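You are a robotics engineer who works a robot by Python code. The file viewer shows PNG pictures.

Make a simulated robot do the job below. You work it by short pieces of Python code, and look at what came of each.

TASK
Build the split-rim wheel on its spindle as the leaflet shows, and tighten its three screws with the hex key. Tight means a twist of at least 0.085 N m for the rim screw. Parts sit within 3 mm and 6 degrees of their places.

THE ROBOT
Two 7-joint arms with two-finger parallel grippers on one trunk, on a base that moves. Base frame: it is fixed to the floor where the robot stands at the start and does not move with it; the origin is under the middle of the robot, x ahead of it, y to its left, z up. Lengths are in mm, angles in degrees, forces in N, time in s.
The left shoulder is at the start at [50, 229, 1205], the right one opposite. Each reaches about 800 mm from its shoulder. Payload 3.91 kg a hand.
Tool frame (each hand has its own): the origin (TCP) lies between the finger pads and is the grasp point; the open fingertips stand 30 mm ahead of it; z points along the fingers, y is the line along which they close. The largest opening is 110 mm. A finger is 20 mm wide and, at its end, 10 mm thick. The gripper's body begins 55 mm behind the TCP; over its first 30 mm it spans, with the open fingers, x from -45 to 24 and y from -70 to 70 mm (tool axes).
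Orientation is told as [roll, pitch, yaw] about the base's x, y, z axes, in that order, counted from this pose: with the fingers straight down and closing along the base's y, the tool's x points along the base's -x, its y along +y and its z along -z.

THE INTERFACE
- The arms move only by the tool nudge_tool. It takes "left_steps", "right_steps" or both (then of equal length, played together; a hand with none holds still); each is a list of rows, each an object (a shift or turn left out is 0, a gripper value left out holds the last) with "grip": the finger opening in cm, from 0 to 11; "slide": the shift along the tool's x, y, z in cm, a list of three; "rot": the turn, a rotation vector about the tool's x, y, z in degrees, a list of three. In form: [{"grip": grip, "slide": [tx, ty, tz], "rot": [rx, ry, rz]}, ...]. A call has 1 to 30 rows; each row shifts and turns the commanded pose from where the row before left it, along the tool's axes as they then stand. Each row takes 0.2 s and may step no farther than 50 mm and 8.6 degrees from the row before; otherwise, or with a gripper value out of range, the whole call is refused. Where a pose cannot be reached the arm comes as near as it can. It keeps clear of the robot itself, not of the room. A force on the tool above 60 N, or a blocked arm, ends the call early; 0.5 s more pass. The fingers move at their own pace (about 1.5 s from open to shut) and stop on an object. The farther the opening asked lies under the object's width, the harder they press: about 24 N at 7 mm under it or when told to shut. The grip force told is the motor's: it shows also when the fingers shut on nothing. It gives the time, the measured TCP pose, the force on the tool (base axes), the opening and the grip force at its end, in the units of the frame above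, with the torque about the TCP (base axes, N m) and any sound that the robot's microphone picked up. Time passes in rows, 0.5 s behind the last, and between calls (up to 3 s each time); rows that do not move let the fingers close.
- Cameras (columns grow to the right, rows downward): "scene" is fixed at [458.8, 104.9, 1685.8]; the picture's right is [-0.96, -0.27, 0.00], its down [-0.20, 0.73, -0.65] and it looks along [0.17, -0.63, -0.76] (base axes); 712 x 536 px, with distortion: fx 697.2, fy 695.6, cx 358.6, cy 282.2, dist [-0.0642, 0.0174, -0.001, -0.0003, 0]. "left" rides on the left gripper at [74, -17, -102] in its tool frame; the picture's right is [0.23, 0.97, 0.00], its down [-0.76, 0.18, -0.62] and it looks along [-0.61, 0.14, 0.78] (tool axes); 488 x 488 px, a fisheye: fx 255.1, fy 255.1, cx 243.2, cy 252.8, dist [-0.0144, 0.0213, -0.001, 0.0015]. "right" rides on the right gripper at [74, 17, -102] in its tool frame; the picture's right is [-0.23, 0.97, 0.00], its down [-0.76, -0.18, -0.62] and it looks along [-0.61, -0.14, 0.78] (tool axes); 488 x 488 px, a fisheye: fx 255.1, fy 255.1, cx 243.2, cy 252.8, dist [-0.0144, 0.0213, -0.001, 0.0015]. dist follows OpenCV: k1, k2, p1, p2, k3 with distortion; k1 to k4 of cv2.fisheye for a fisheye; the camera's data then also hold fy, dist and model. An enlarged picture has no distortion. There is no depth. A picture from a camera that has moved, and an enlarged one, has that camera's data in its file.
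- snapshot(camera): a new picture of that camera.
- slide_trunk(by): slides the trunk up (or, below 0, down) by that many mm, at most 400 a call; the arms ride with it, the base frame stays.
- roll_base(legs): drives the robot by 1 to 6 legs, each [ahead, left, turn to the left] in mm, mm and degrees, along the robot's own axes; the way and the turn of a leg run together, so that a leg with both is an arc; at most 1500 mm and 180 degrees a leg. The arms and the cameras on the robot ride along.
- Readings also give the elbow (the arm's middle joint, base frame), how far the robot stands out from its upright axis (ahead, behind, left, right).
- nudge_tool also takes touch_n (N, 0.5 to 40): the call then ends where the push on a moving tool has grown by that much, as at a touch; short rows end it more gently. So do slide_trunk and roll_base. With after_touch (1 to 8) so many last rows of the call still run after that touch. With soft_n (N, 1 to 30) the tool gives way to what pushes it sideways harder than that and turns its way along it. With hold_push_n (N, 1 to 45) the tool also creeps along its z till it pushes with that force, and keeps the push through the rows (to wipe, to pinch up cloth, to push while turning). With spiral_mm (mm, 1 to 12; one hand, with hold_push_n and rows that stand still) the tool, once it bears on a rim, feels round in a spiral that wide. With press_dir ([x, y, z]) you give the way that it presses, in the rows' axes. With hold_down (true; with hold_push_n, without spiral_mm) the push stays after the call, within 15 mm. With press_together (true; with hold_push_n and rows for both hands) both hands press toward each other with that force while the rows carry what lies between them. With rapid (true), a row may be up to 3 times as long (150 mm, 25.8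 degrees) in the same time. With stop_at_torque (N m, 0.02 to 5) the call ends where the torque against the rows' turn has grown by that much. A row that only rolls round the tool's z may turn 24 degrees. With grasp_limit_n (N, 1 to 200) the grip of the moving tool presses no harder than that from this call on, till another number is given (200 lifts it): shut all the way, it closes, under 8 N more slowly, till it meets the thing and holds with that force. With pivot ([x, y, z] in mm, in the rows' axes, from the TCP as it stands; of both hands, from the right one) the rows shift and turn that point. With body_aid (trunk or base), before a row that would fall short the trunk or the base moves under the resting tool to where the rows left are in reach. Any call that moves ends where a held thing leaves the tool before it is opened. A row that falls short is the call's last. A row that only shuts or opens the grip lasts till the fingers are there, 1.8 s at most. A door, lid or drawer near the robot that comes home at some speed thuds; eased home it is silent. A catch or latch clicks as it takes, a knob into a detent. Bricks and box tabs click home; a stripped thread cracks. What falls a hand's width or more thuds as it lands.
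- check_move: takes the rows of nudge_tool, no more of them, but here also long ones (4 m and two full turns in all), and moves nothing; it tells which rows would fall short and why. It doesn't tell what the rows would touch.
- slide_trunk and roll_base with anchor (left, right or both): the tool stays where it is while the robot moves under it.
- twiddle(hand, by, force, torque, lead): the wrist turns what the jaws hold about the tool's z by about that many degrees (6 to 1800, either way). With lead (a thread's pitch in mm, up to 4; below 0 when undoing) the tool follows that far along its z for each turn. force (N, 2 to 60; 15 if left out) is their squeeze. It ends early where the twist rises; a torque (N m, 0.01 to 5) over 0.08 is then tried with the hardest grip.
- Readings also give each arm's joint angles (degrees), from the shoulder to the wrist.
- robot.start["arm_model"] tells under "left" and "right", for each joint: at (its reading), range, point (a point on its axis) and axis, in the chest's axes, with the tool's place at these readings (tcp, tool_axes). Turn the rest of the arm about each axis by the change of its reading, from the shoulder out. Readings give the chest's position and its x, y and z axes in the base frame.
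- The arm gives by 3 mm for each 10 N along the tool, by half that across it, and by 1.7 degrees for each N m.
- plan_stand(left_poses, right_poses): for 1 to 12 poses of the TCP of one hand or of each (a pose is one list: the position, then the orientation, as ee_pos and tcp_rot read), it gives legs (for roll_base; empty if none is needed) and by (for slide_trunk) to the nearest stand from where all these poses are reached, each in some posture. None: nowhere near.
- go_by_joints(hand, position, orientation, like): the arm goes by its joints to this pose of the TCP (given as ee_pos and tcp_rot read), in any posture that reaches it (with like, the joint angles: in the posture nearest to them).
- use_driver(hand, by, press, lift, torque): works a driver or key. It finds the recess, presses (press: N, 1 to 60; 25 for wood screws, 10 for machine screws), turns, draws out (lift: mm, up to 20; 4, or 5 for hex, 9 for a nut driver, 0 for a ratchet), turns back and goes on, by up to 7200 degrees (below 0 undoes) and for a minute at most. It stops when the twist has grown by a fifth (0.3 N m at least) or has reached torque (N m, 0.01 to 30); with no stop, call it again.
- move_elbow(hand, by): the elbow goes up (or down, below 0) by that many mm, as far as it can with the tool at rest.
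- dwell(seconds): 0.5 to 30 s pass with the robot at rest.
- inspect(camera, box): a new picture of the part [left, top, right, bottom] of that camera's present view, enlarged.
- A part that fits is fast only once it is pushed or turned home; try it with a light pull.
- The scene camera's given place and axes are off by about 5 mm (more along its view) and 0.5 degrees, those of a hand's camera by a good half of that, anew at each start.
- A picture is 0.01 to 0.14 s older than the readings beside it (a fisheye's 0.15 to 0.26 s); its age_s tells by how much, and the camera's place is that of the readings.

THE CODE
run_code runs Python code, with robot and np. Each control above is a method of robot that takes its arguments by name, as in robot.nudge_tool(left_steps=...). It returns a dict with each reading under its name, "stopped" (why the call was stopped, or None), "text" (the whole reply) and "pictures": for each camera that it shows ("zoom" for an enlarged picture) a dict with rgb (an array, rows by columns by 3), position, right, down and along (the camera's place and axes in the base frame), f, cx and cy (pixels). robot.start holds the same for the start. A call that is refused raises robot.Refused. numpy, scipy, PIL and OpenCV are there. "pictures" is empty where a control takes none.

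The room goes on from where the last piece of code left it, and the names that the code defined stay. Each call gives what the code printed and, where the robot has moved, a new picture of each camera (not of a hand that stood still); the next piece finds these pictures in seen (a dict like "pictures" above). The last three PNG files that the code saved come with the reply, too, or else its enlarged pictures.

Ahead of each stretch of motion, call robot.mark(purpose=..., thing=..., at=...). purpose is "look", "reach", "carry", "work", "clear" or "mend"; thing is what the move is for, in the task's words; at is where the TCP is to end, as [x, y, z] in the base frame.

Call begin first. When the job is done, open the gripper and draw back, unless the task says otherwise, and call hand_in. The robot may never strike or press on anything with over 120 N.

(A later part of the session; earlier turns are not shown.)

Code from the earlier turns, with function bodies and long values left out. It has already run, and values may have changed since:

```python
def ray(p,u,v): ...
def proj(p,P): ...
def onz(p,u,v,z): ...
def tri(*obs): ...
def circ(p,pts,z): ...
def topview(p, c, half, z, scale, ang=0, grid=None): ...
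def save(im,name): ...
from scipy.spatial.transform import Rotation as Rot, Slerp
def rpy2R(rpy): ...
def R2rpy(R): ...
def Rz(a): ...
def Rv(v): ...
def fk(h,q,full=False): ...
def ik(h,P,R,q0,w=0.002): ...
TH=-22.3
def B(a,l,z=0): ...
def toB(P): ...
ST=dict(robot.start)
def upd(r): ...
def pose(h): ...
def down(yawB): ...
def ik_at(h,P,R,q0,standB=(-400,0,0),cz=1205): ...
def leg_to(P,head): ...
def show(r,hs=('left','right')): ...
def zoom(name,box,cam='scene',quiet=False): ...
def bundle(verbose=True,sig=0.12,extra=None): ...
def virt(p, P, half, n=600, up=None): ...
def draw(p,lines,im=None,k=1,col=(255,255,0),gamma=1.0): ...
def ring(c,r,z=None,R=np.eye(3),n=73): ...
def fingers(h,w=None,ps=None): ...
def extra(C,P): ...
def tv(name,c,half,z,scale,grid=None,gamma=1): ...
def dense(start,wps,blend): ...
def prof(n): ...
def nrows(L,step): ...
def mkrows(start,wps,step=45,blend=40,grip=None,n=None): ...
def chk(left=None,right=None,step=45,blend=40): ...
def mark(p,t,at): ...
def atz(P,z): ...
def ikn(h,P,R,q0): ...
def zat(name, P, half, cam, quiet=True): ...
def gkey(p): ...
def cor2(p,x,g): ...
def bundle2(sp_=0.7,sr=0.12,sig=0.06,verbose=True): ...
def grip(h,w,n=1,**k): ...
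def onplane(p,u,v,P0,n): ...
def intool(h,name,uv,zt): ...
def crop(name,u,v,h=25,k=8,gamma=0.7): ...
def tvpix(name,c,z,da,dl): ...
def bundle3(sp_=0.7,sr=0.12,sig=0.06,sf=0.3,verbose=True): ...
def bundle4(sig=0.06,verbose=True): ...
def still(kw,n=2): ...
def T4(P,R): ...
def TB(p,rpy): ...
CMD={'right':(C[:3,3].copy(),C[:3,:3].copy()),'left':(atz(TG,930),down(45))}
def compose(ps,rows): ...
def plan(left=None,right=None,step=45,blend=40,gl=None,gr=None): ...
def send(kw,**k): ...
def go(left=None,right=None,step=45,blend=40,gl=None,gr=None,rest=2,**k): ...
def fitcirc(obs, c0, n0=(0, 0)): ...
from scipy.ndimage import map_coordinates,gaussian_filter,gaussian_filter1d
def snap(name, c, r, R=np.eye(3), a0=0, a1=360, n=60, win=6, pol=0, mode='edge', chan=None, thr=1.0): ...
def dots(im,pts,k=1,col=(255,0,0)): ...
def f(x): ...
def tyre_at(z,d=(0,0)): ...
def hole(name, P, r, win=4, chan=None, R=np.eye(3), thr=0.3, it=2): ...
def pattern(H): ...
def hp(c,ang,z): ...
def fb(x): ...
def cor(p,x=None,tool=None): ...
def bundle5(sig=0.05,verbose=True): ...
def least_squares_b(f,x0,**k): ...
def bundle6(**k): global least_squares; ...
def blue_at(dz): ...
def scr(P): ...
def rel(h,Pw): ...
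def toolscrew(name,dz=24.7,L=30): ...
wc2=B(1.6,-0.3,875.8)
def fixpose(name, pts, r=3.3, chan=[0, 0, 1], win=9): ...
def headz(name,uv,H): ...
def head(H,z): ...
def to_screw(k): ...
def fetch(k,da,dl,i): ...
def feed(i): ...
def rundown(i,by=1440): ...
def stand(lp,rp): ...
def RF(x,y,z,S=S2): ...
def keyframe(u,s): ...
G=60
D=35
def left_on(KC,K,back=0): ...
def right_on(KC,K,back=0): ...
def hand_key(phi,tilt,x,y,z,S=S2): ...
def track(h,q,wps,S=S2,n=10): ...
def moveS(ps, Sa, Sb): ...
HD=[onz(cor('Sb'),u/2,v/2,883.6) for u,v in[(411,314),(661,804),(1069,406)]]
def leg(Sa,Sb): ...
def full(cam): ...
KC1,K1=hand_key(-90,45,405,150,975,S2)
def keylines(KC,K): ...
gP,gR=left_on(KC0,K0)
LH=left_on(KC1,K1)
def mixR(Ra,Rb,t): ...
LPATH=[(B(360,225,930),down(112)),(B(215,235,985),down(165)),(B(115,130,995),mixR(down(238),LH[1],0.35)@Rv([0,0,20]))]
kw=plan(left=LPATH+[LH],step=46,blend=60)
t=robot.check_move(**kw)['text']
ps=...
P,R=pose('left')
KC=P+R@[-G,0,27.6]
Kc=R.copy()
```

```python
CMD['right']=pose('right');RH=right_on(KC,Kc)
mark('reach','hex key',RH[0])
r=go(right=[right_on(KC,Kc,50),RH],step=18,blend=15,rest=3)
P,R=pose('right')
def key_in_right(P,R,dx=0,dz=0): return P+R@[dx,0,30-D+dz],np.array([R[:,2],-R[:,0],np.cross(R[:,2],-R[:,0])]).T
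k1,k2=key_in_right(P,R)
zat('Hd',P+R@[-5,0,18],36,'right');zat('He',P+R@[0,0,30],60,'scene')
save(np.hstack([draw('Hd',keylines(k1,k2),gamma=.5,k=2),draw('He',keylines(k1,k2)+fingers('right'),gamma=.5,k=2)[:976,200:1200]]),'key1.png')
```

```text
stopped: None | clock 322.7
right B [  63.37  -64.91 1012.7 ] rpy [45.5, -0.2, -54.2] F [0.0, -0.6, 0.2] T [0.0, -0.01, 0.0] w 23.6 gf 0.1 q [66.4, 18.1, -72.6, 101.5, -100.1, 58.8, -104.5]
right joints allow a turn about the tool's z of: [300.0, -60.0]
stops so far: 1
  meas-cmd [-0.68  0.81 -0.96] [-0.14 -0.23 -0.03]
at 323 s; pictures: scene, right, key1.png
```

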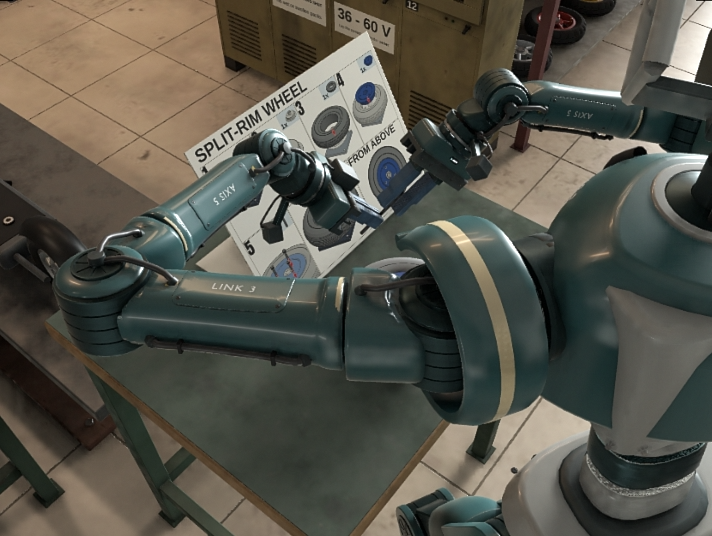

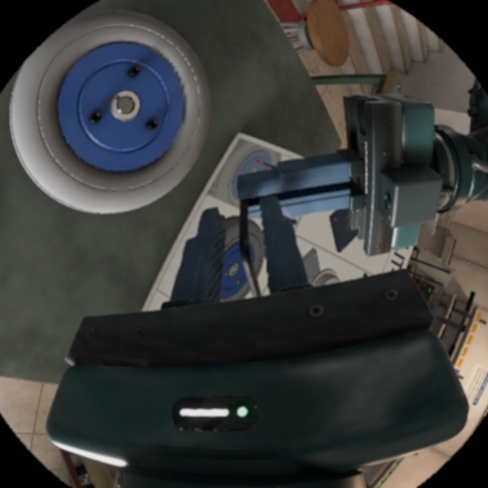

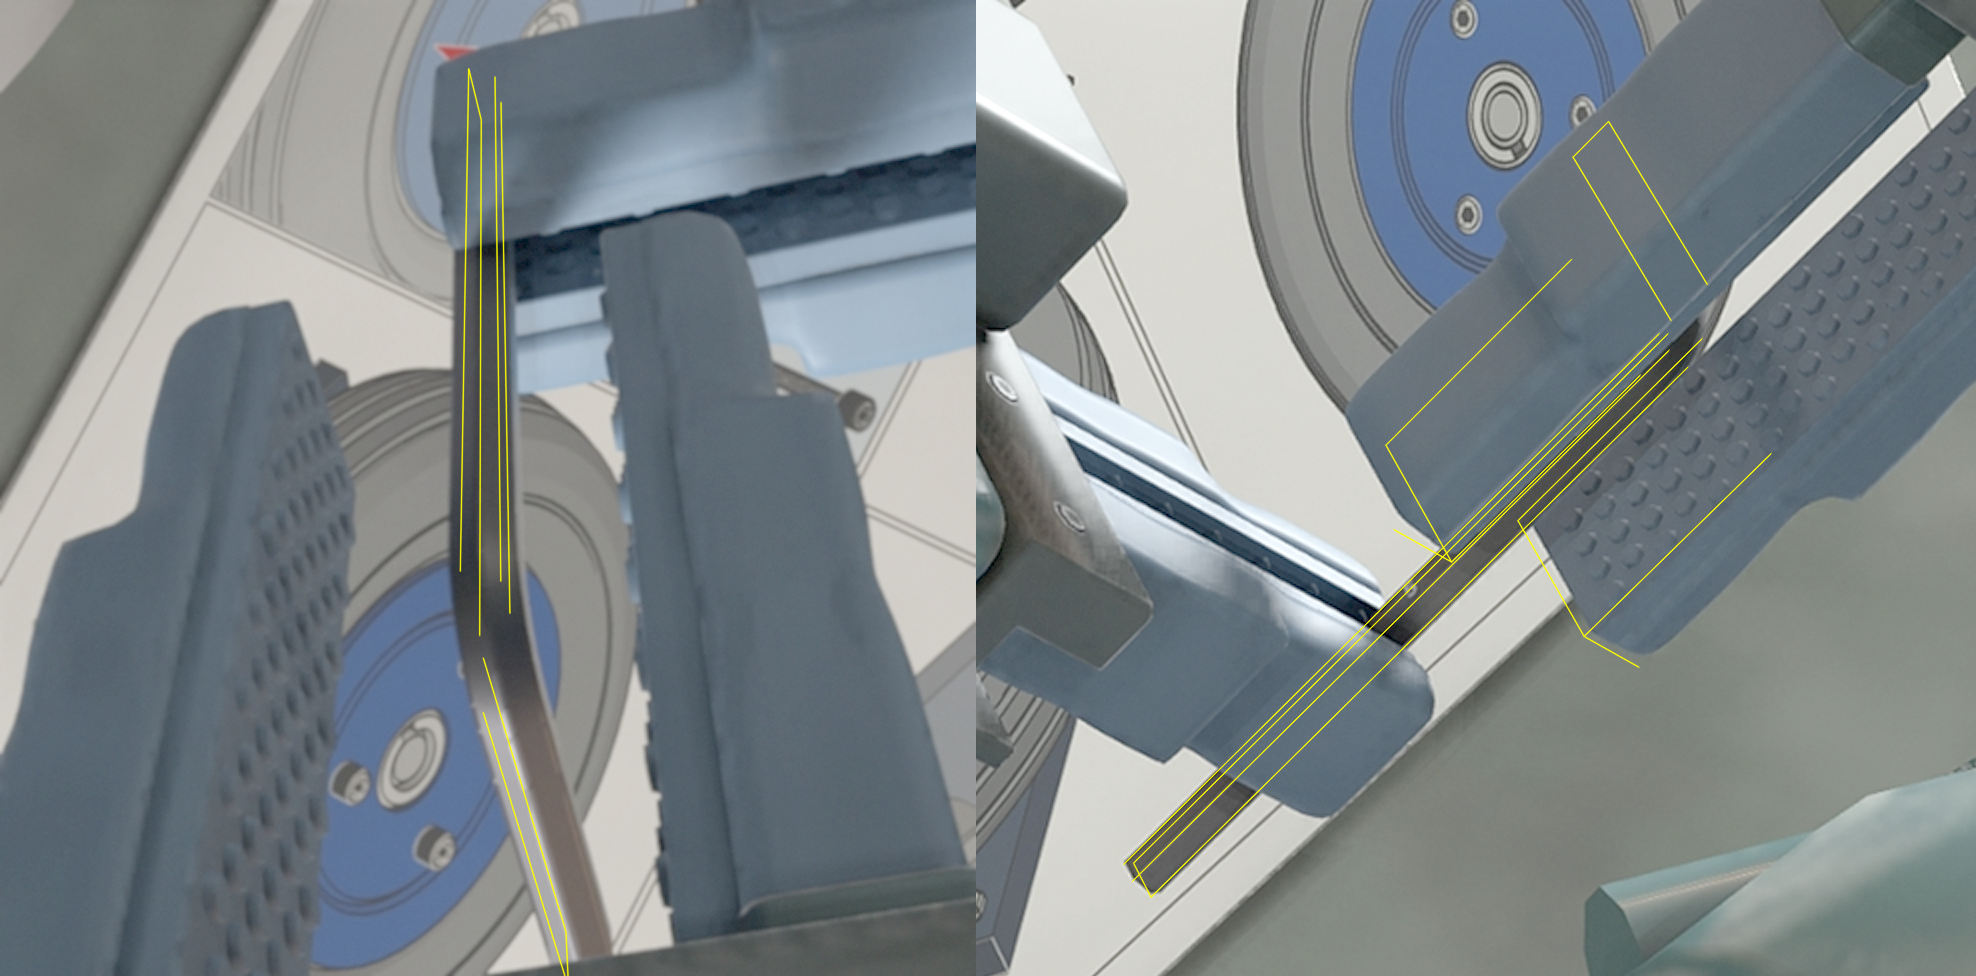

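```python
r=grip('right',0)
assert 3<ST['right_grip_width']<6.5
HANDL=pose('left');HANDR=pose('right');HCL=CMD['left'];HCR=CMD['right']
LWAIT=(B(75,195,965),CMD['left'][1])
mark('clear','hex key',LWAIT[0])
r=send({'left_steps':[{'grip':2.0}]})
Pl,Rl=CMD['left']
r=go(left=[(Pl+Rl@[0,0,-40],Rl),LWAIT],step=38,blend=30,rest=1)
P,R=pose('right');k1,k2=key_in_right(P,R)
zat('Hd',P+R@[0,0,60],30,'right');zat('He',P+R@[0,0,50],45,'scene');zat('Hf',P+R@[0,0,55],50,'left')
save(np.hstack([draw('Hd',keylines(k1,k2),gamma=.5,k=2),draw('He',keylines(k1,k2)+fingers('right'),gamma=.5,k=2)[:976,200:1200]]),'key1.png')
save(draw('Hf',keylines(k1,k2)+fingers('right'),gamma=.5,k=2),'key2.png')
```

```text
stopped: None | clock 323.5
right B [  63.48  -64.65 1013.  ] rpy [45.7, -0.2, -54.1] F [0.3, 0.6, 0.6] T [-0.02, -0.04, -0.02] w 4.6 gf 23.5 q [66.5, 18.1, -72.6, 101.5, -100.1, 58.7, -104.5]
right joints allow a turn about the tool's z of: [300.0, -60.0]
stops so far: 1
stopped: None | clock 324.1
left B [ 94.87 -16.   994.6 ] rpy [-0.1, -44.5, -144.1] F [0.0, 0.3, -0.5] T [0.02, 0.0, 0.03] w 19.8 gf 0.1 q [85.2, 66.2, -97.3, 112.3, -58.4, 51.0, 120.3]
left joints allow a turn about the tool's z of: [300.0, -70.0]
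stops so far: 1
  meas-cmd [-0.5  -3.26 -0.06] [ 0.46 -0.2   0.13]
stopped: None | clock 326.2
left B [ 74.45 191.36 966.1 ] rpy [0.0, -44.5, -144.2] F [0.9, -0.1, 0.2] T [0.03, 0.01, -0.01] w 19.8 gf 0.1 q [78.5, 101.7, -98.9, 118.6, -50.1, 64.1, 89.1]
left joints allow a turn about the tool's z of: [260.0, -80.0]
stops so far: 1
  meas-cmd [-0.55 -3.64  1.1 ] [ 0.42 -0.26  0.1 ]
at 326 s; pictures: scene, right, left, key1.png, key2.png
```

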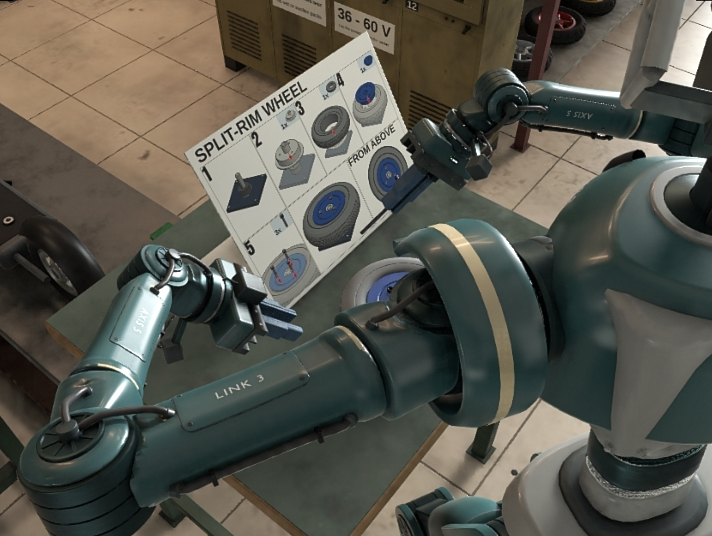

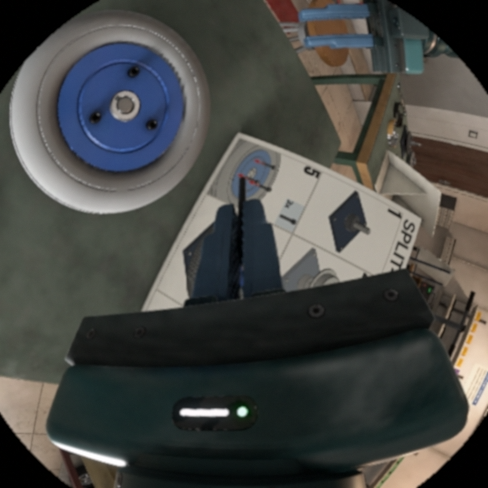

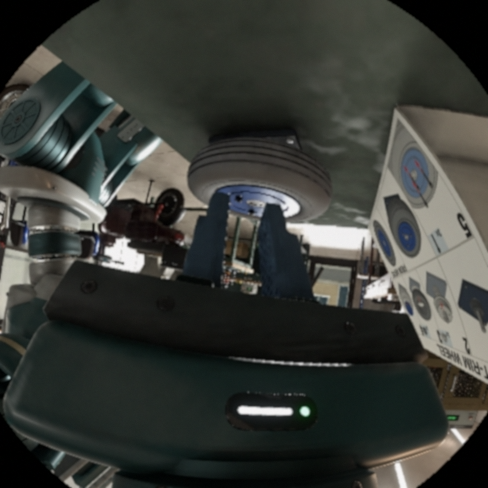

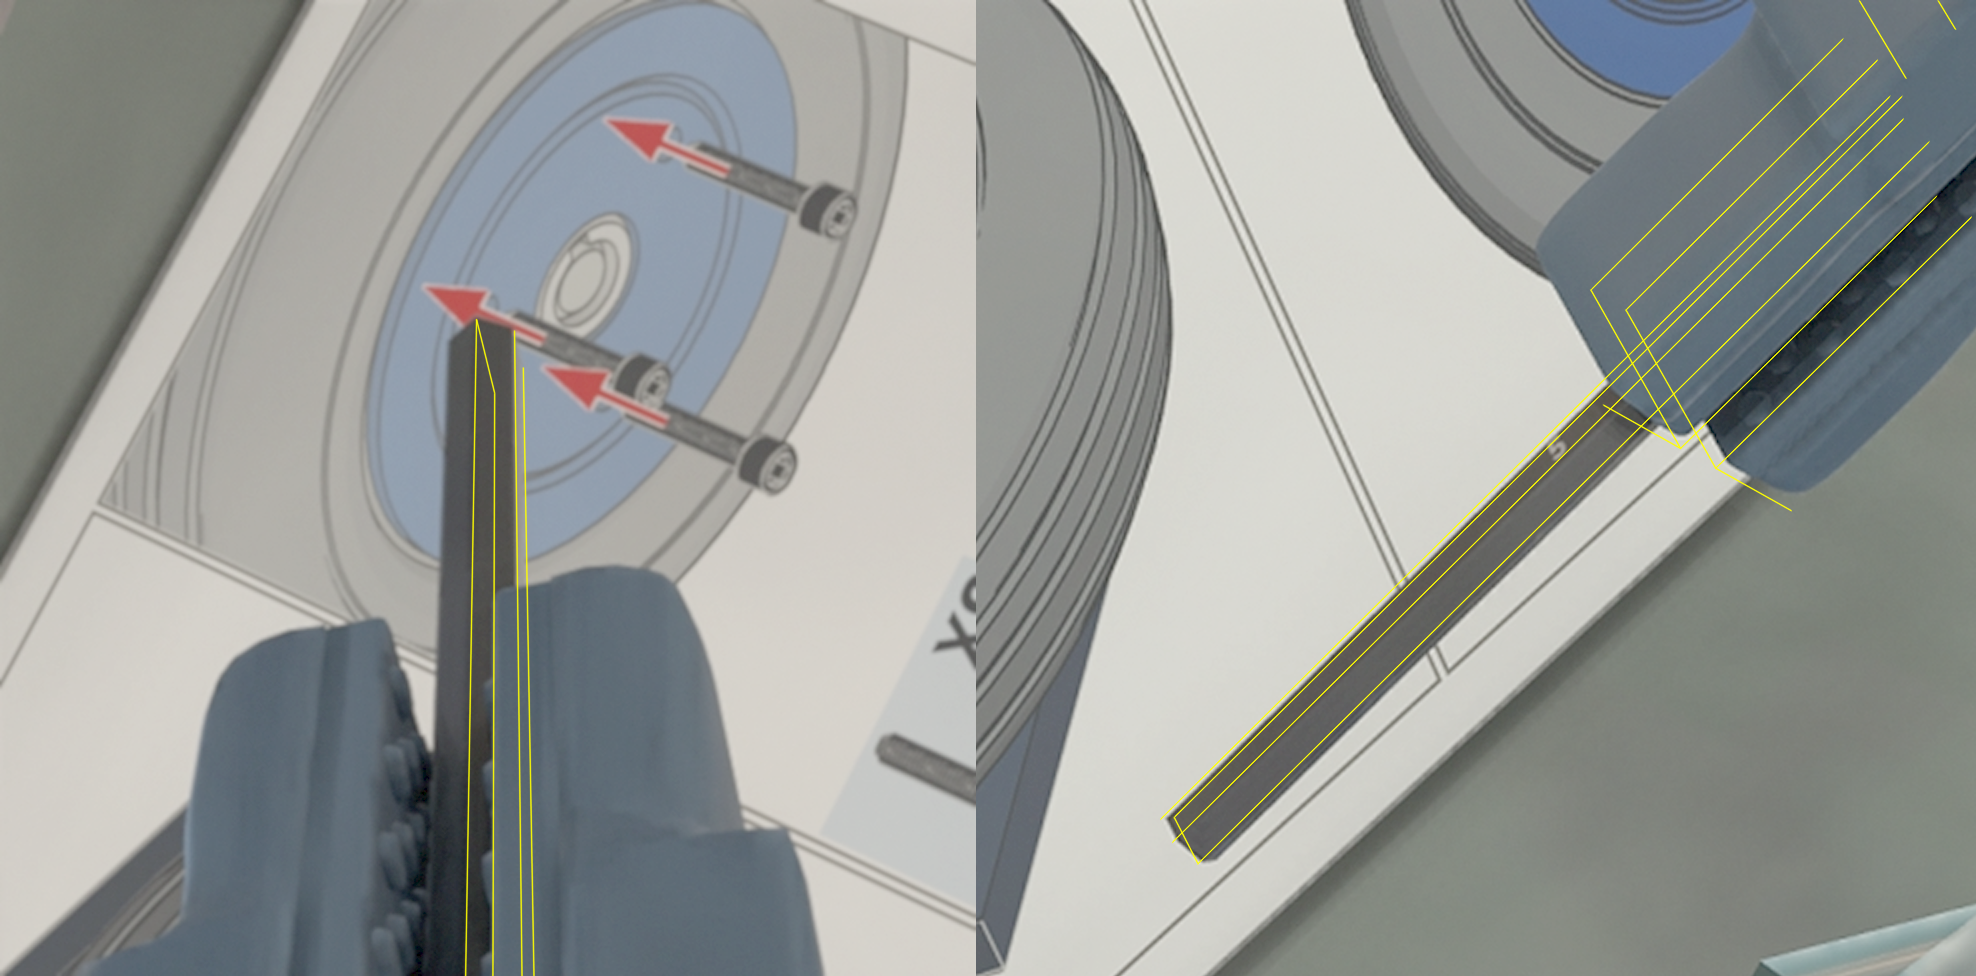

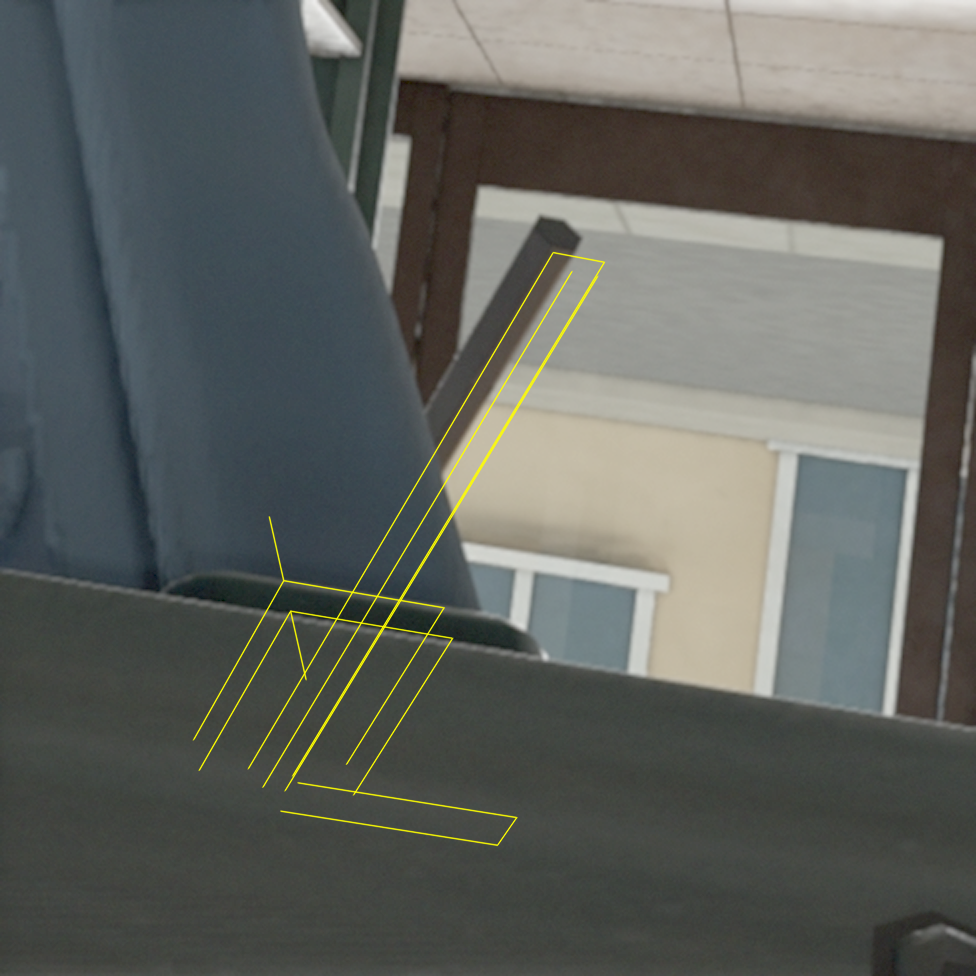

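```python
for i in range(3): zat('Hr%d'%i,HD[i],9,'right')
def hexang(name,c,z):
    p=cor(name);g=p['rgb'].astype(float).mean(2);t=np.radians(np.arange(0,360,3.));best=[]
    for da in np.arange(-1.5,1.51,.1):
      for dl in np.arange(-1.5,1.51,.1):
        cc=atz(c,z)+Rz(TH)@[da,dl,0]
        def samp(r): 
            X=cc+np.c_[r*np.cos(t+np.radians(TH)),r*np.sin(t+np.radians(TH)),0*t];return map_coordinates(g,proj(p,X)[:,::-1].T,order=1)
        best.append((np.sqrt(samp(3.3)).mean()-np.sqrt(samp(2.3)).mean(),da,dl))
    _,da,dl=max(best);return da,dl
a=np.hstack([tv('Sb',HD[i],6,883.4,36,1,gamma=.45) for i in range(3)]);b=np.hstack([tv('Hr%d'%i,HD[i],6,883.4,36,1,gamma=.45) for i in range(3)])
save(np.vstack([a,b]),'hex.png')
```

```text
at 326 s; pictures: hex.png
```

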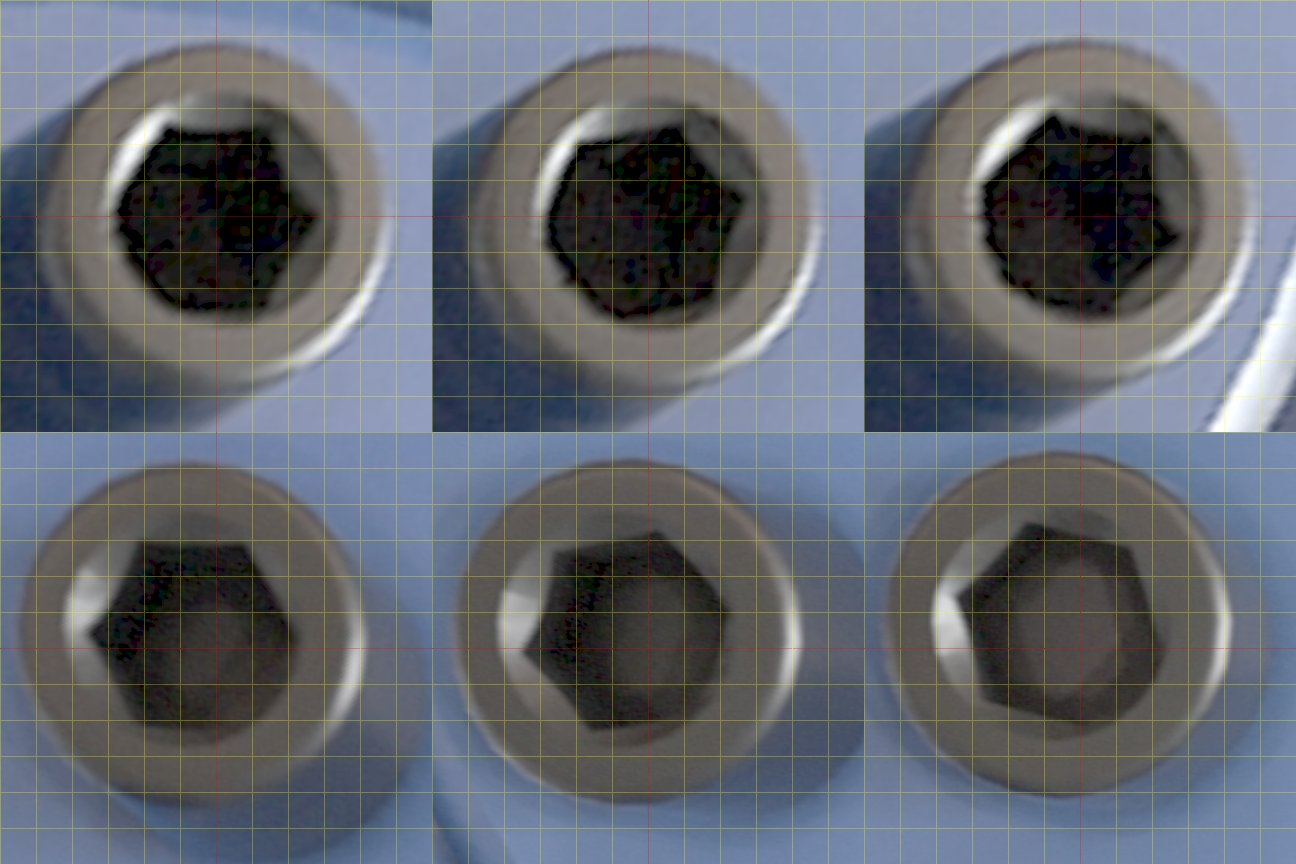

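```python
HY=[-30.6,-18.6,-43.8];TIP=87
def over(i,h): return (atz(HD[i],883.6+TIP+h),down(HY[i]))
CMD['right']=pose('right')
mark('carry','hex key',over(0,6)[0])
r=go(right=[(over(0,40)[0],mixR(CMD['right'][1],down(HY[0]),0.85)),over(0,7)],step=36,blend=20,rest=3)
def look_tip(i):
    P,R=pose('right');k1,k2=key_in_right(P,R)
    zat('Ta',HD[i]+[0,0,4],14,'right');zat('Tb',HD[i]+[0,0,4],16,'left');zat('Tc',atz(wc2,880),48,'right')
    save(np.hstack([draw('Ta',keylines(k1,k2)+head(HD[i],883.6),gamma=.45,k=2),draw('Tb',keylines(k1,k2)+head(HD[i],883.6),gamma=.45,k=2)]),'tip.png')
    save(draw('Tc',sum([head(h,883.6) for h in HD],[])+[ring(wc2,14.3,875.8)],gamma=.5,k=2),'tip2.png')
look_tip(0)
```

```text
stopped: None | clock 329.1
right B [ 31.05  -1.64 978.2 ] rpy [0.1, 0.1, -52.9] F [-0.5, -0.1, 0.3] T [-0.01, -0.01, 0.0] w 4.6 gf 24.3 q [83.4, -10.4, -88.6, 83.9, -96.7, 91.7, -87.5]
right joints allow a turn about the tool's z of: [270.0, -80.0]
stops so far: 1
  meas-cmd [-0.29  0.03  0.6 ] [ 0.14  0.04 -0.  ]
at 329 s; pictures: scene, right, tip.png, tip2.png
```

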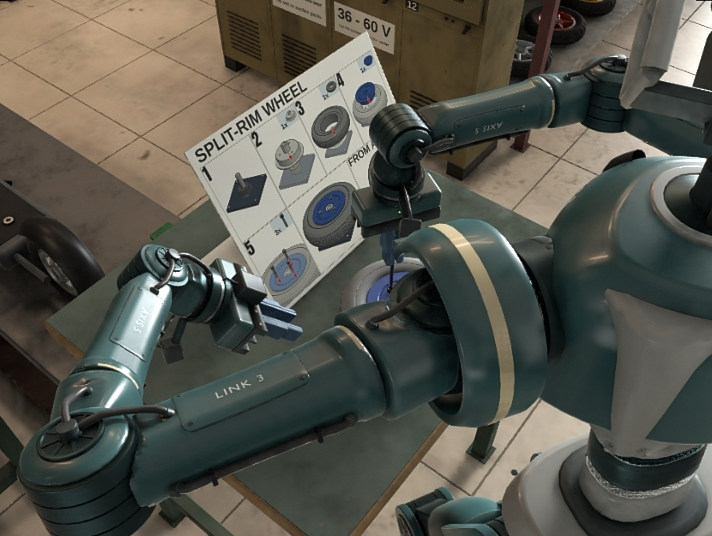

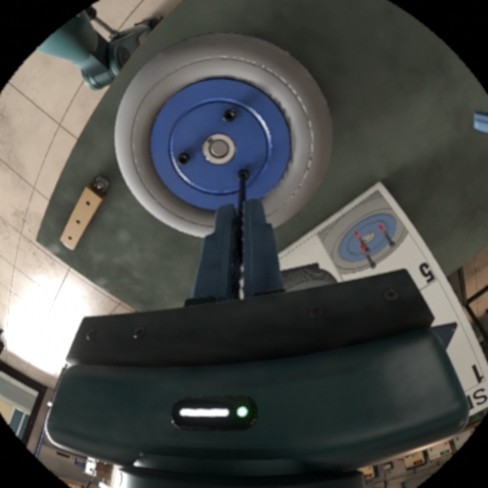

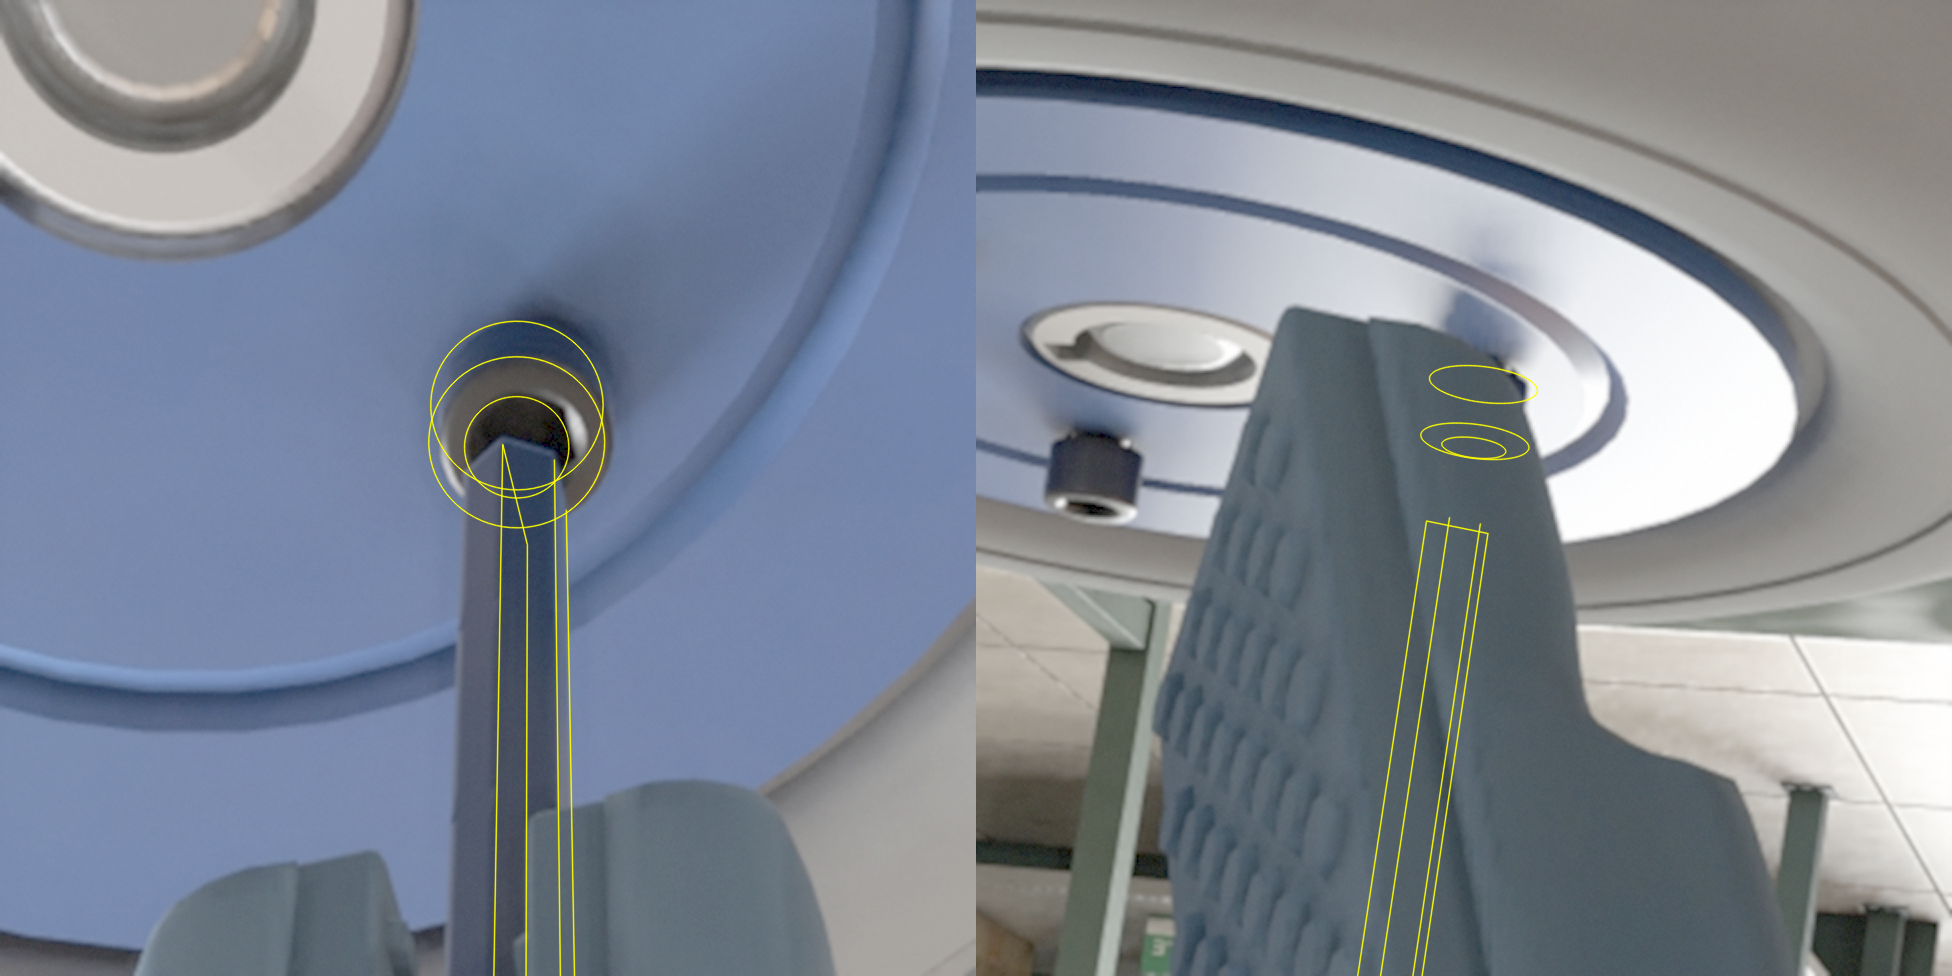

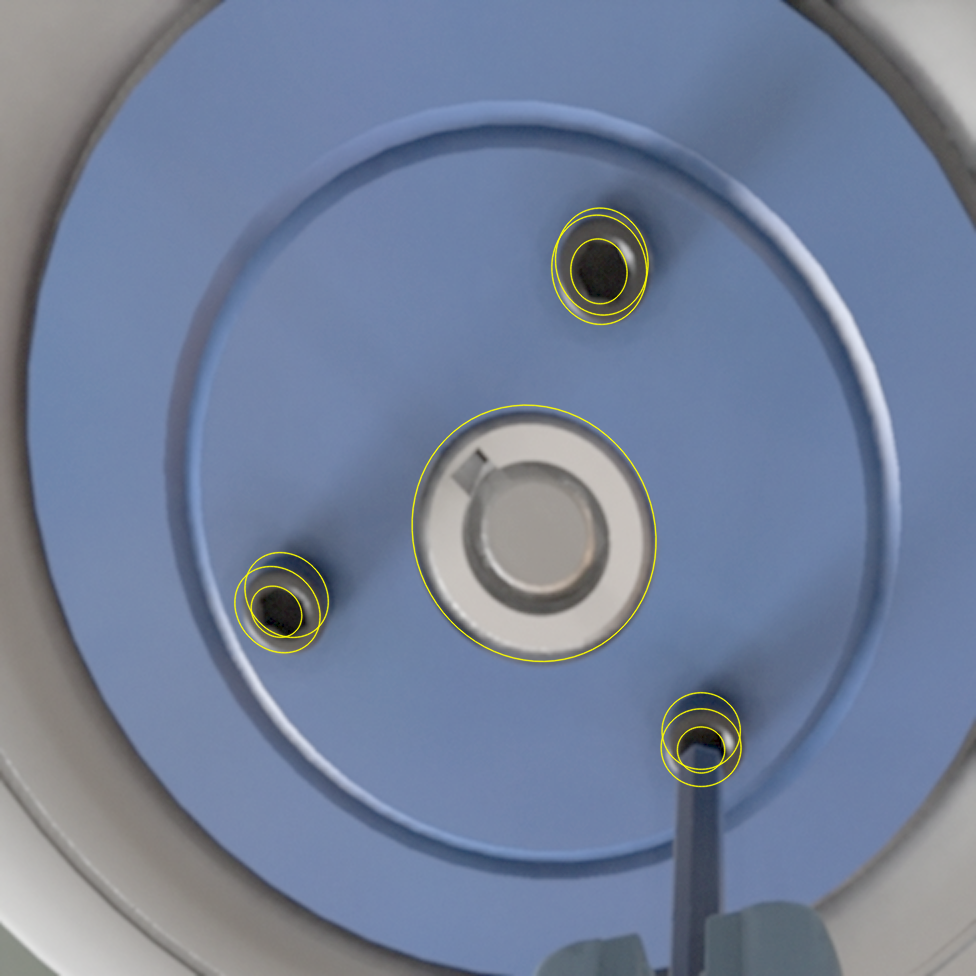

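```python
mark('work','rim screw',over(0,-4)[0])
r=upd(robot.use_driver(hand='right',by=1080,press=10,lift=5,torque=0.16));show(r,['right'])
look_tip(0)
```

```text
stopped: the twist has grown | clock 384.9
right B [ 31.83  -1.97 965.5 ] rpy [0.2, -0.4, -164.1] F [0.4, -0.9, 0.8] T [-0.04, 0.01, 0.01] w 4.6 gf 23.7 q [82.3, -10.8, -89.7, 83.0, -97.7, 91.3, 23.4]
stops so far: 1
turned: 280.0
stopped: the twist has grown
at 385 s; pictures: scene, right, tip.png, tip2.png
```

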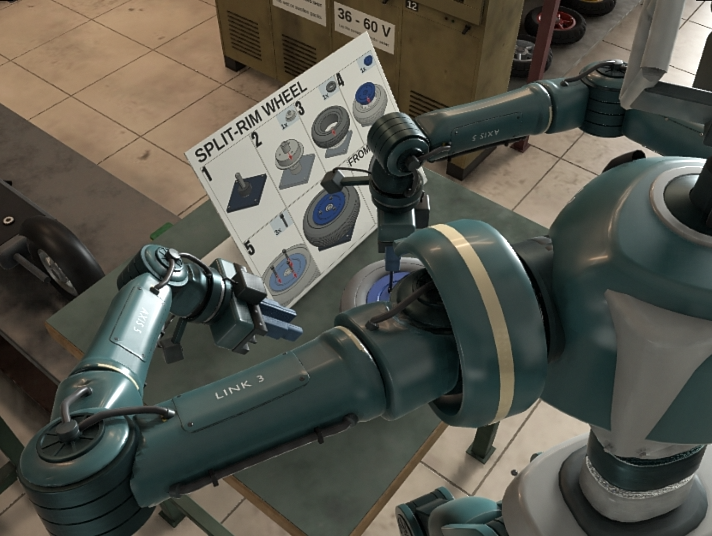

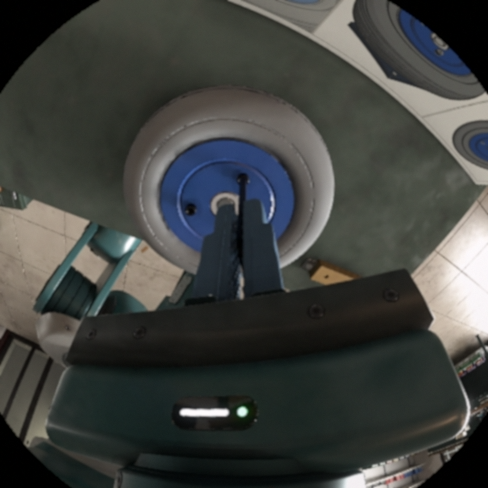

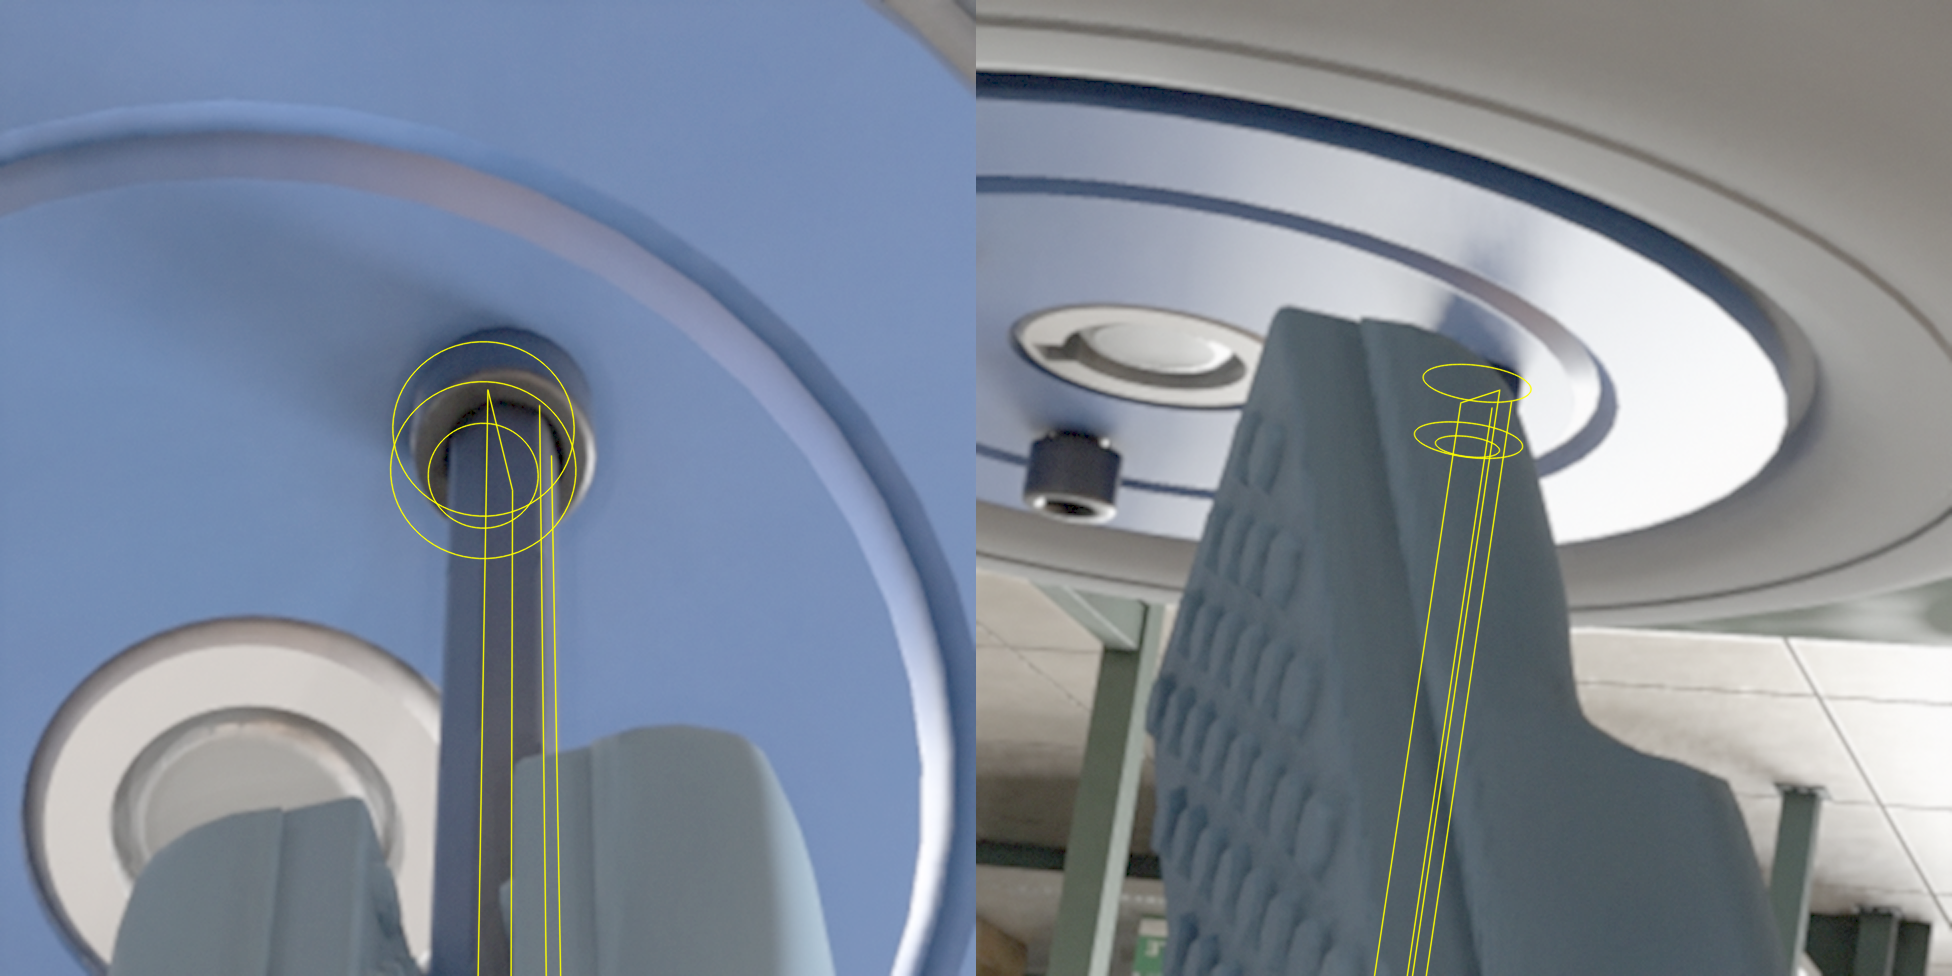

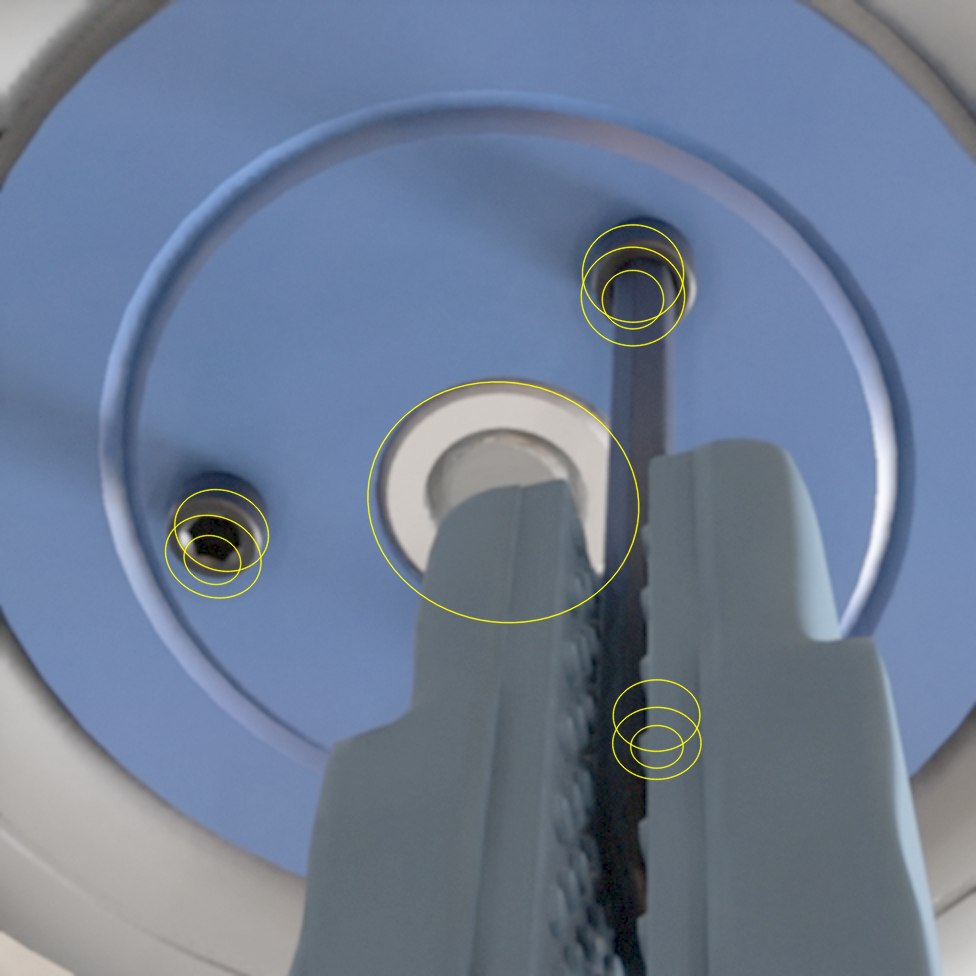

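```python
print(r['text'])
zat('Sd',HD[0]-[0,0,3],16,'scene')
zat('Lg',atz(wc2,880),30,'left')
save(np.hstack([draw('Sd',[],gamma=.45),draw('Sd',head(HD[0],881.8),gamma=.45)]),'gap.png')
save(draw('Lg',[],gamma=.6,k=2),'gap2.png')
```

```text
clock: 384.9
left_ee_pos: [706.6, -392.3, 966.0]
left_tcp_rot: [-0.1, -44.5, -144.1]
left_contact_force: [1.2, 0.7, -0.3]
left_torque: [-0.01, 0.01, -0.01]
left_grip_width: 19.8
left_gripper_force: 0.0
left_joint angles: [78.5, 101.7, -98.8, 118.6, -50.1, 64.2, 89.3]
left_elbow: [710.0, -49.8, 1199.5]
right_ee_pos: [593.7, -554.9, 965.5]
right_tcp_rot: [0.2, -0.4, -164.1]
right_contact_force: [0.4, -0.9, 0.8]
right_torque: [-0.04, 0.01, 0.01]
right_grip_width: 4.6
right_gripper_force: 23.7
right_joint angles: [82.3, -10.8, -89.7, 83.0, -97.7, 91.3, 23.4]
right_elbow: [349.1, -727.6, 1155.1]
trunk travel left (down, up): [-415.0, 88.0]
robot x, y, heading: [267.9, -354.1, -54.7]
stands out: [413.0, 295.0, 593.0, 295.0]
chest position: [270.8, -358.8, 1195.4]
chest axes: [[0.5815, -0.8135, 0.0001], [0.8135, 0.5815, 0.0001], [-0.0001, 0.0, 1.0]]
stops so far: 1
turned: 280.0
stopped: the twist has grown
at 385 s; pictures: gap.png, gap2.png
```

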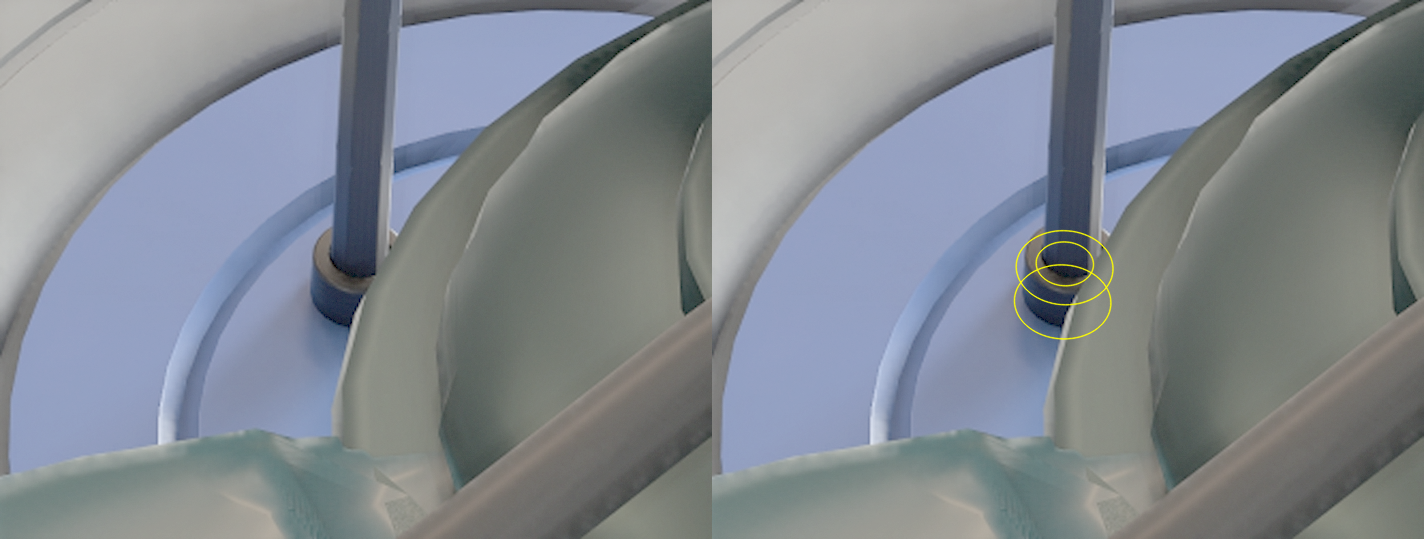

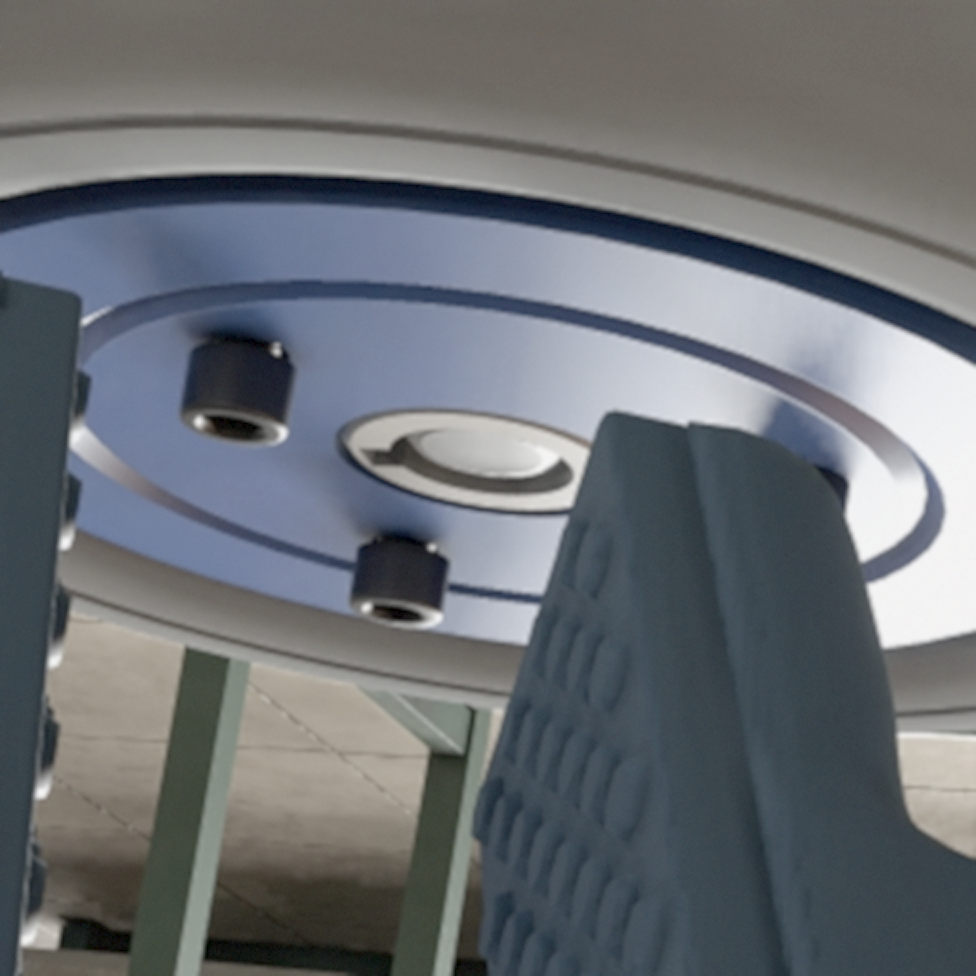

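```python
mark('look','rim screw',pose('left')[0])
r=send({'left_steps':[{'grip':5.0},{},{}]})
def gaps(tag='g'):
    ims=[]
    for i in range(3):
        zat('Lg%d'%i,HD[i]-[0,0,4],9,'left');ims.append(virt('Lg%d'%i,HD[i]-[0,0,5.5],11,500,up=[0,0,1]))
    save(np.hstack([draw(v,[],gamma=.55) for v in ims]),'gap_%s.png'%tag);return ims
V=gaps()
```

```text
stopped: None | clock 386.0
left B [ 74.62 191.22 966.2 ] rpy [-0.1, -44.5, -144.1] F [0.0, -0.4, -0.5] T [-0.03, 0.02, 0.0] w 49.8 gf 0.0 q [78.5, 101.7, -98.8, 118.6, -50.1, 64.2, 89.3]
left joints allow a turn about the tool's z of: [260.0, -80.0]
stops so far: 1
  meas-cmd [-0.38 -3.78  1.2 ] [ 0.46 -0.2   0.13]
at 386 s; pictures: scene, left, gap_g.png
```

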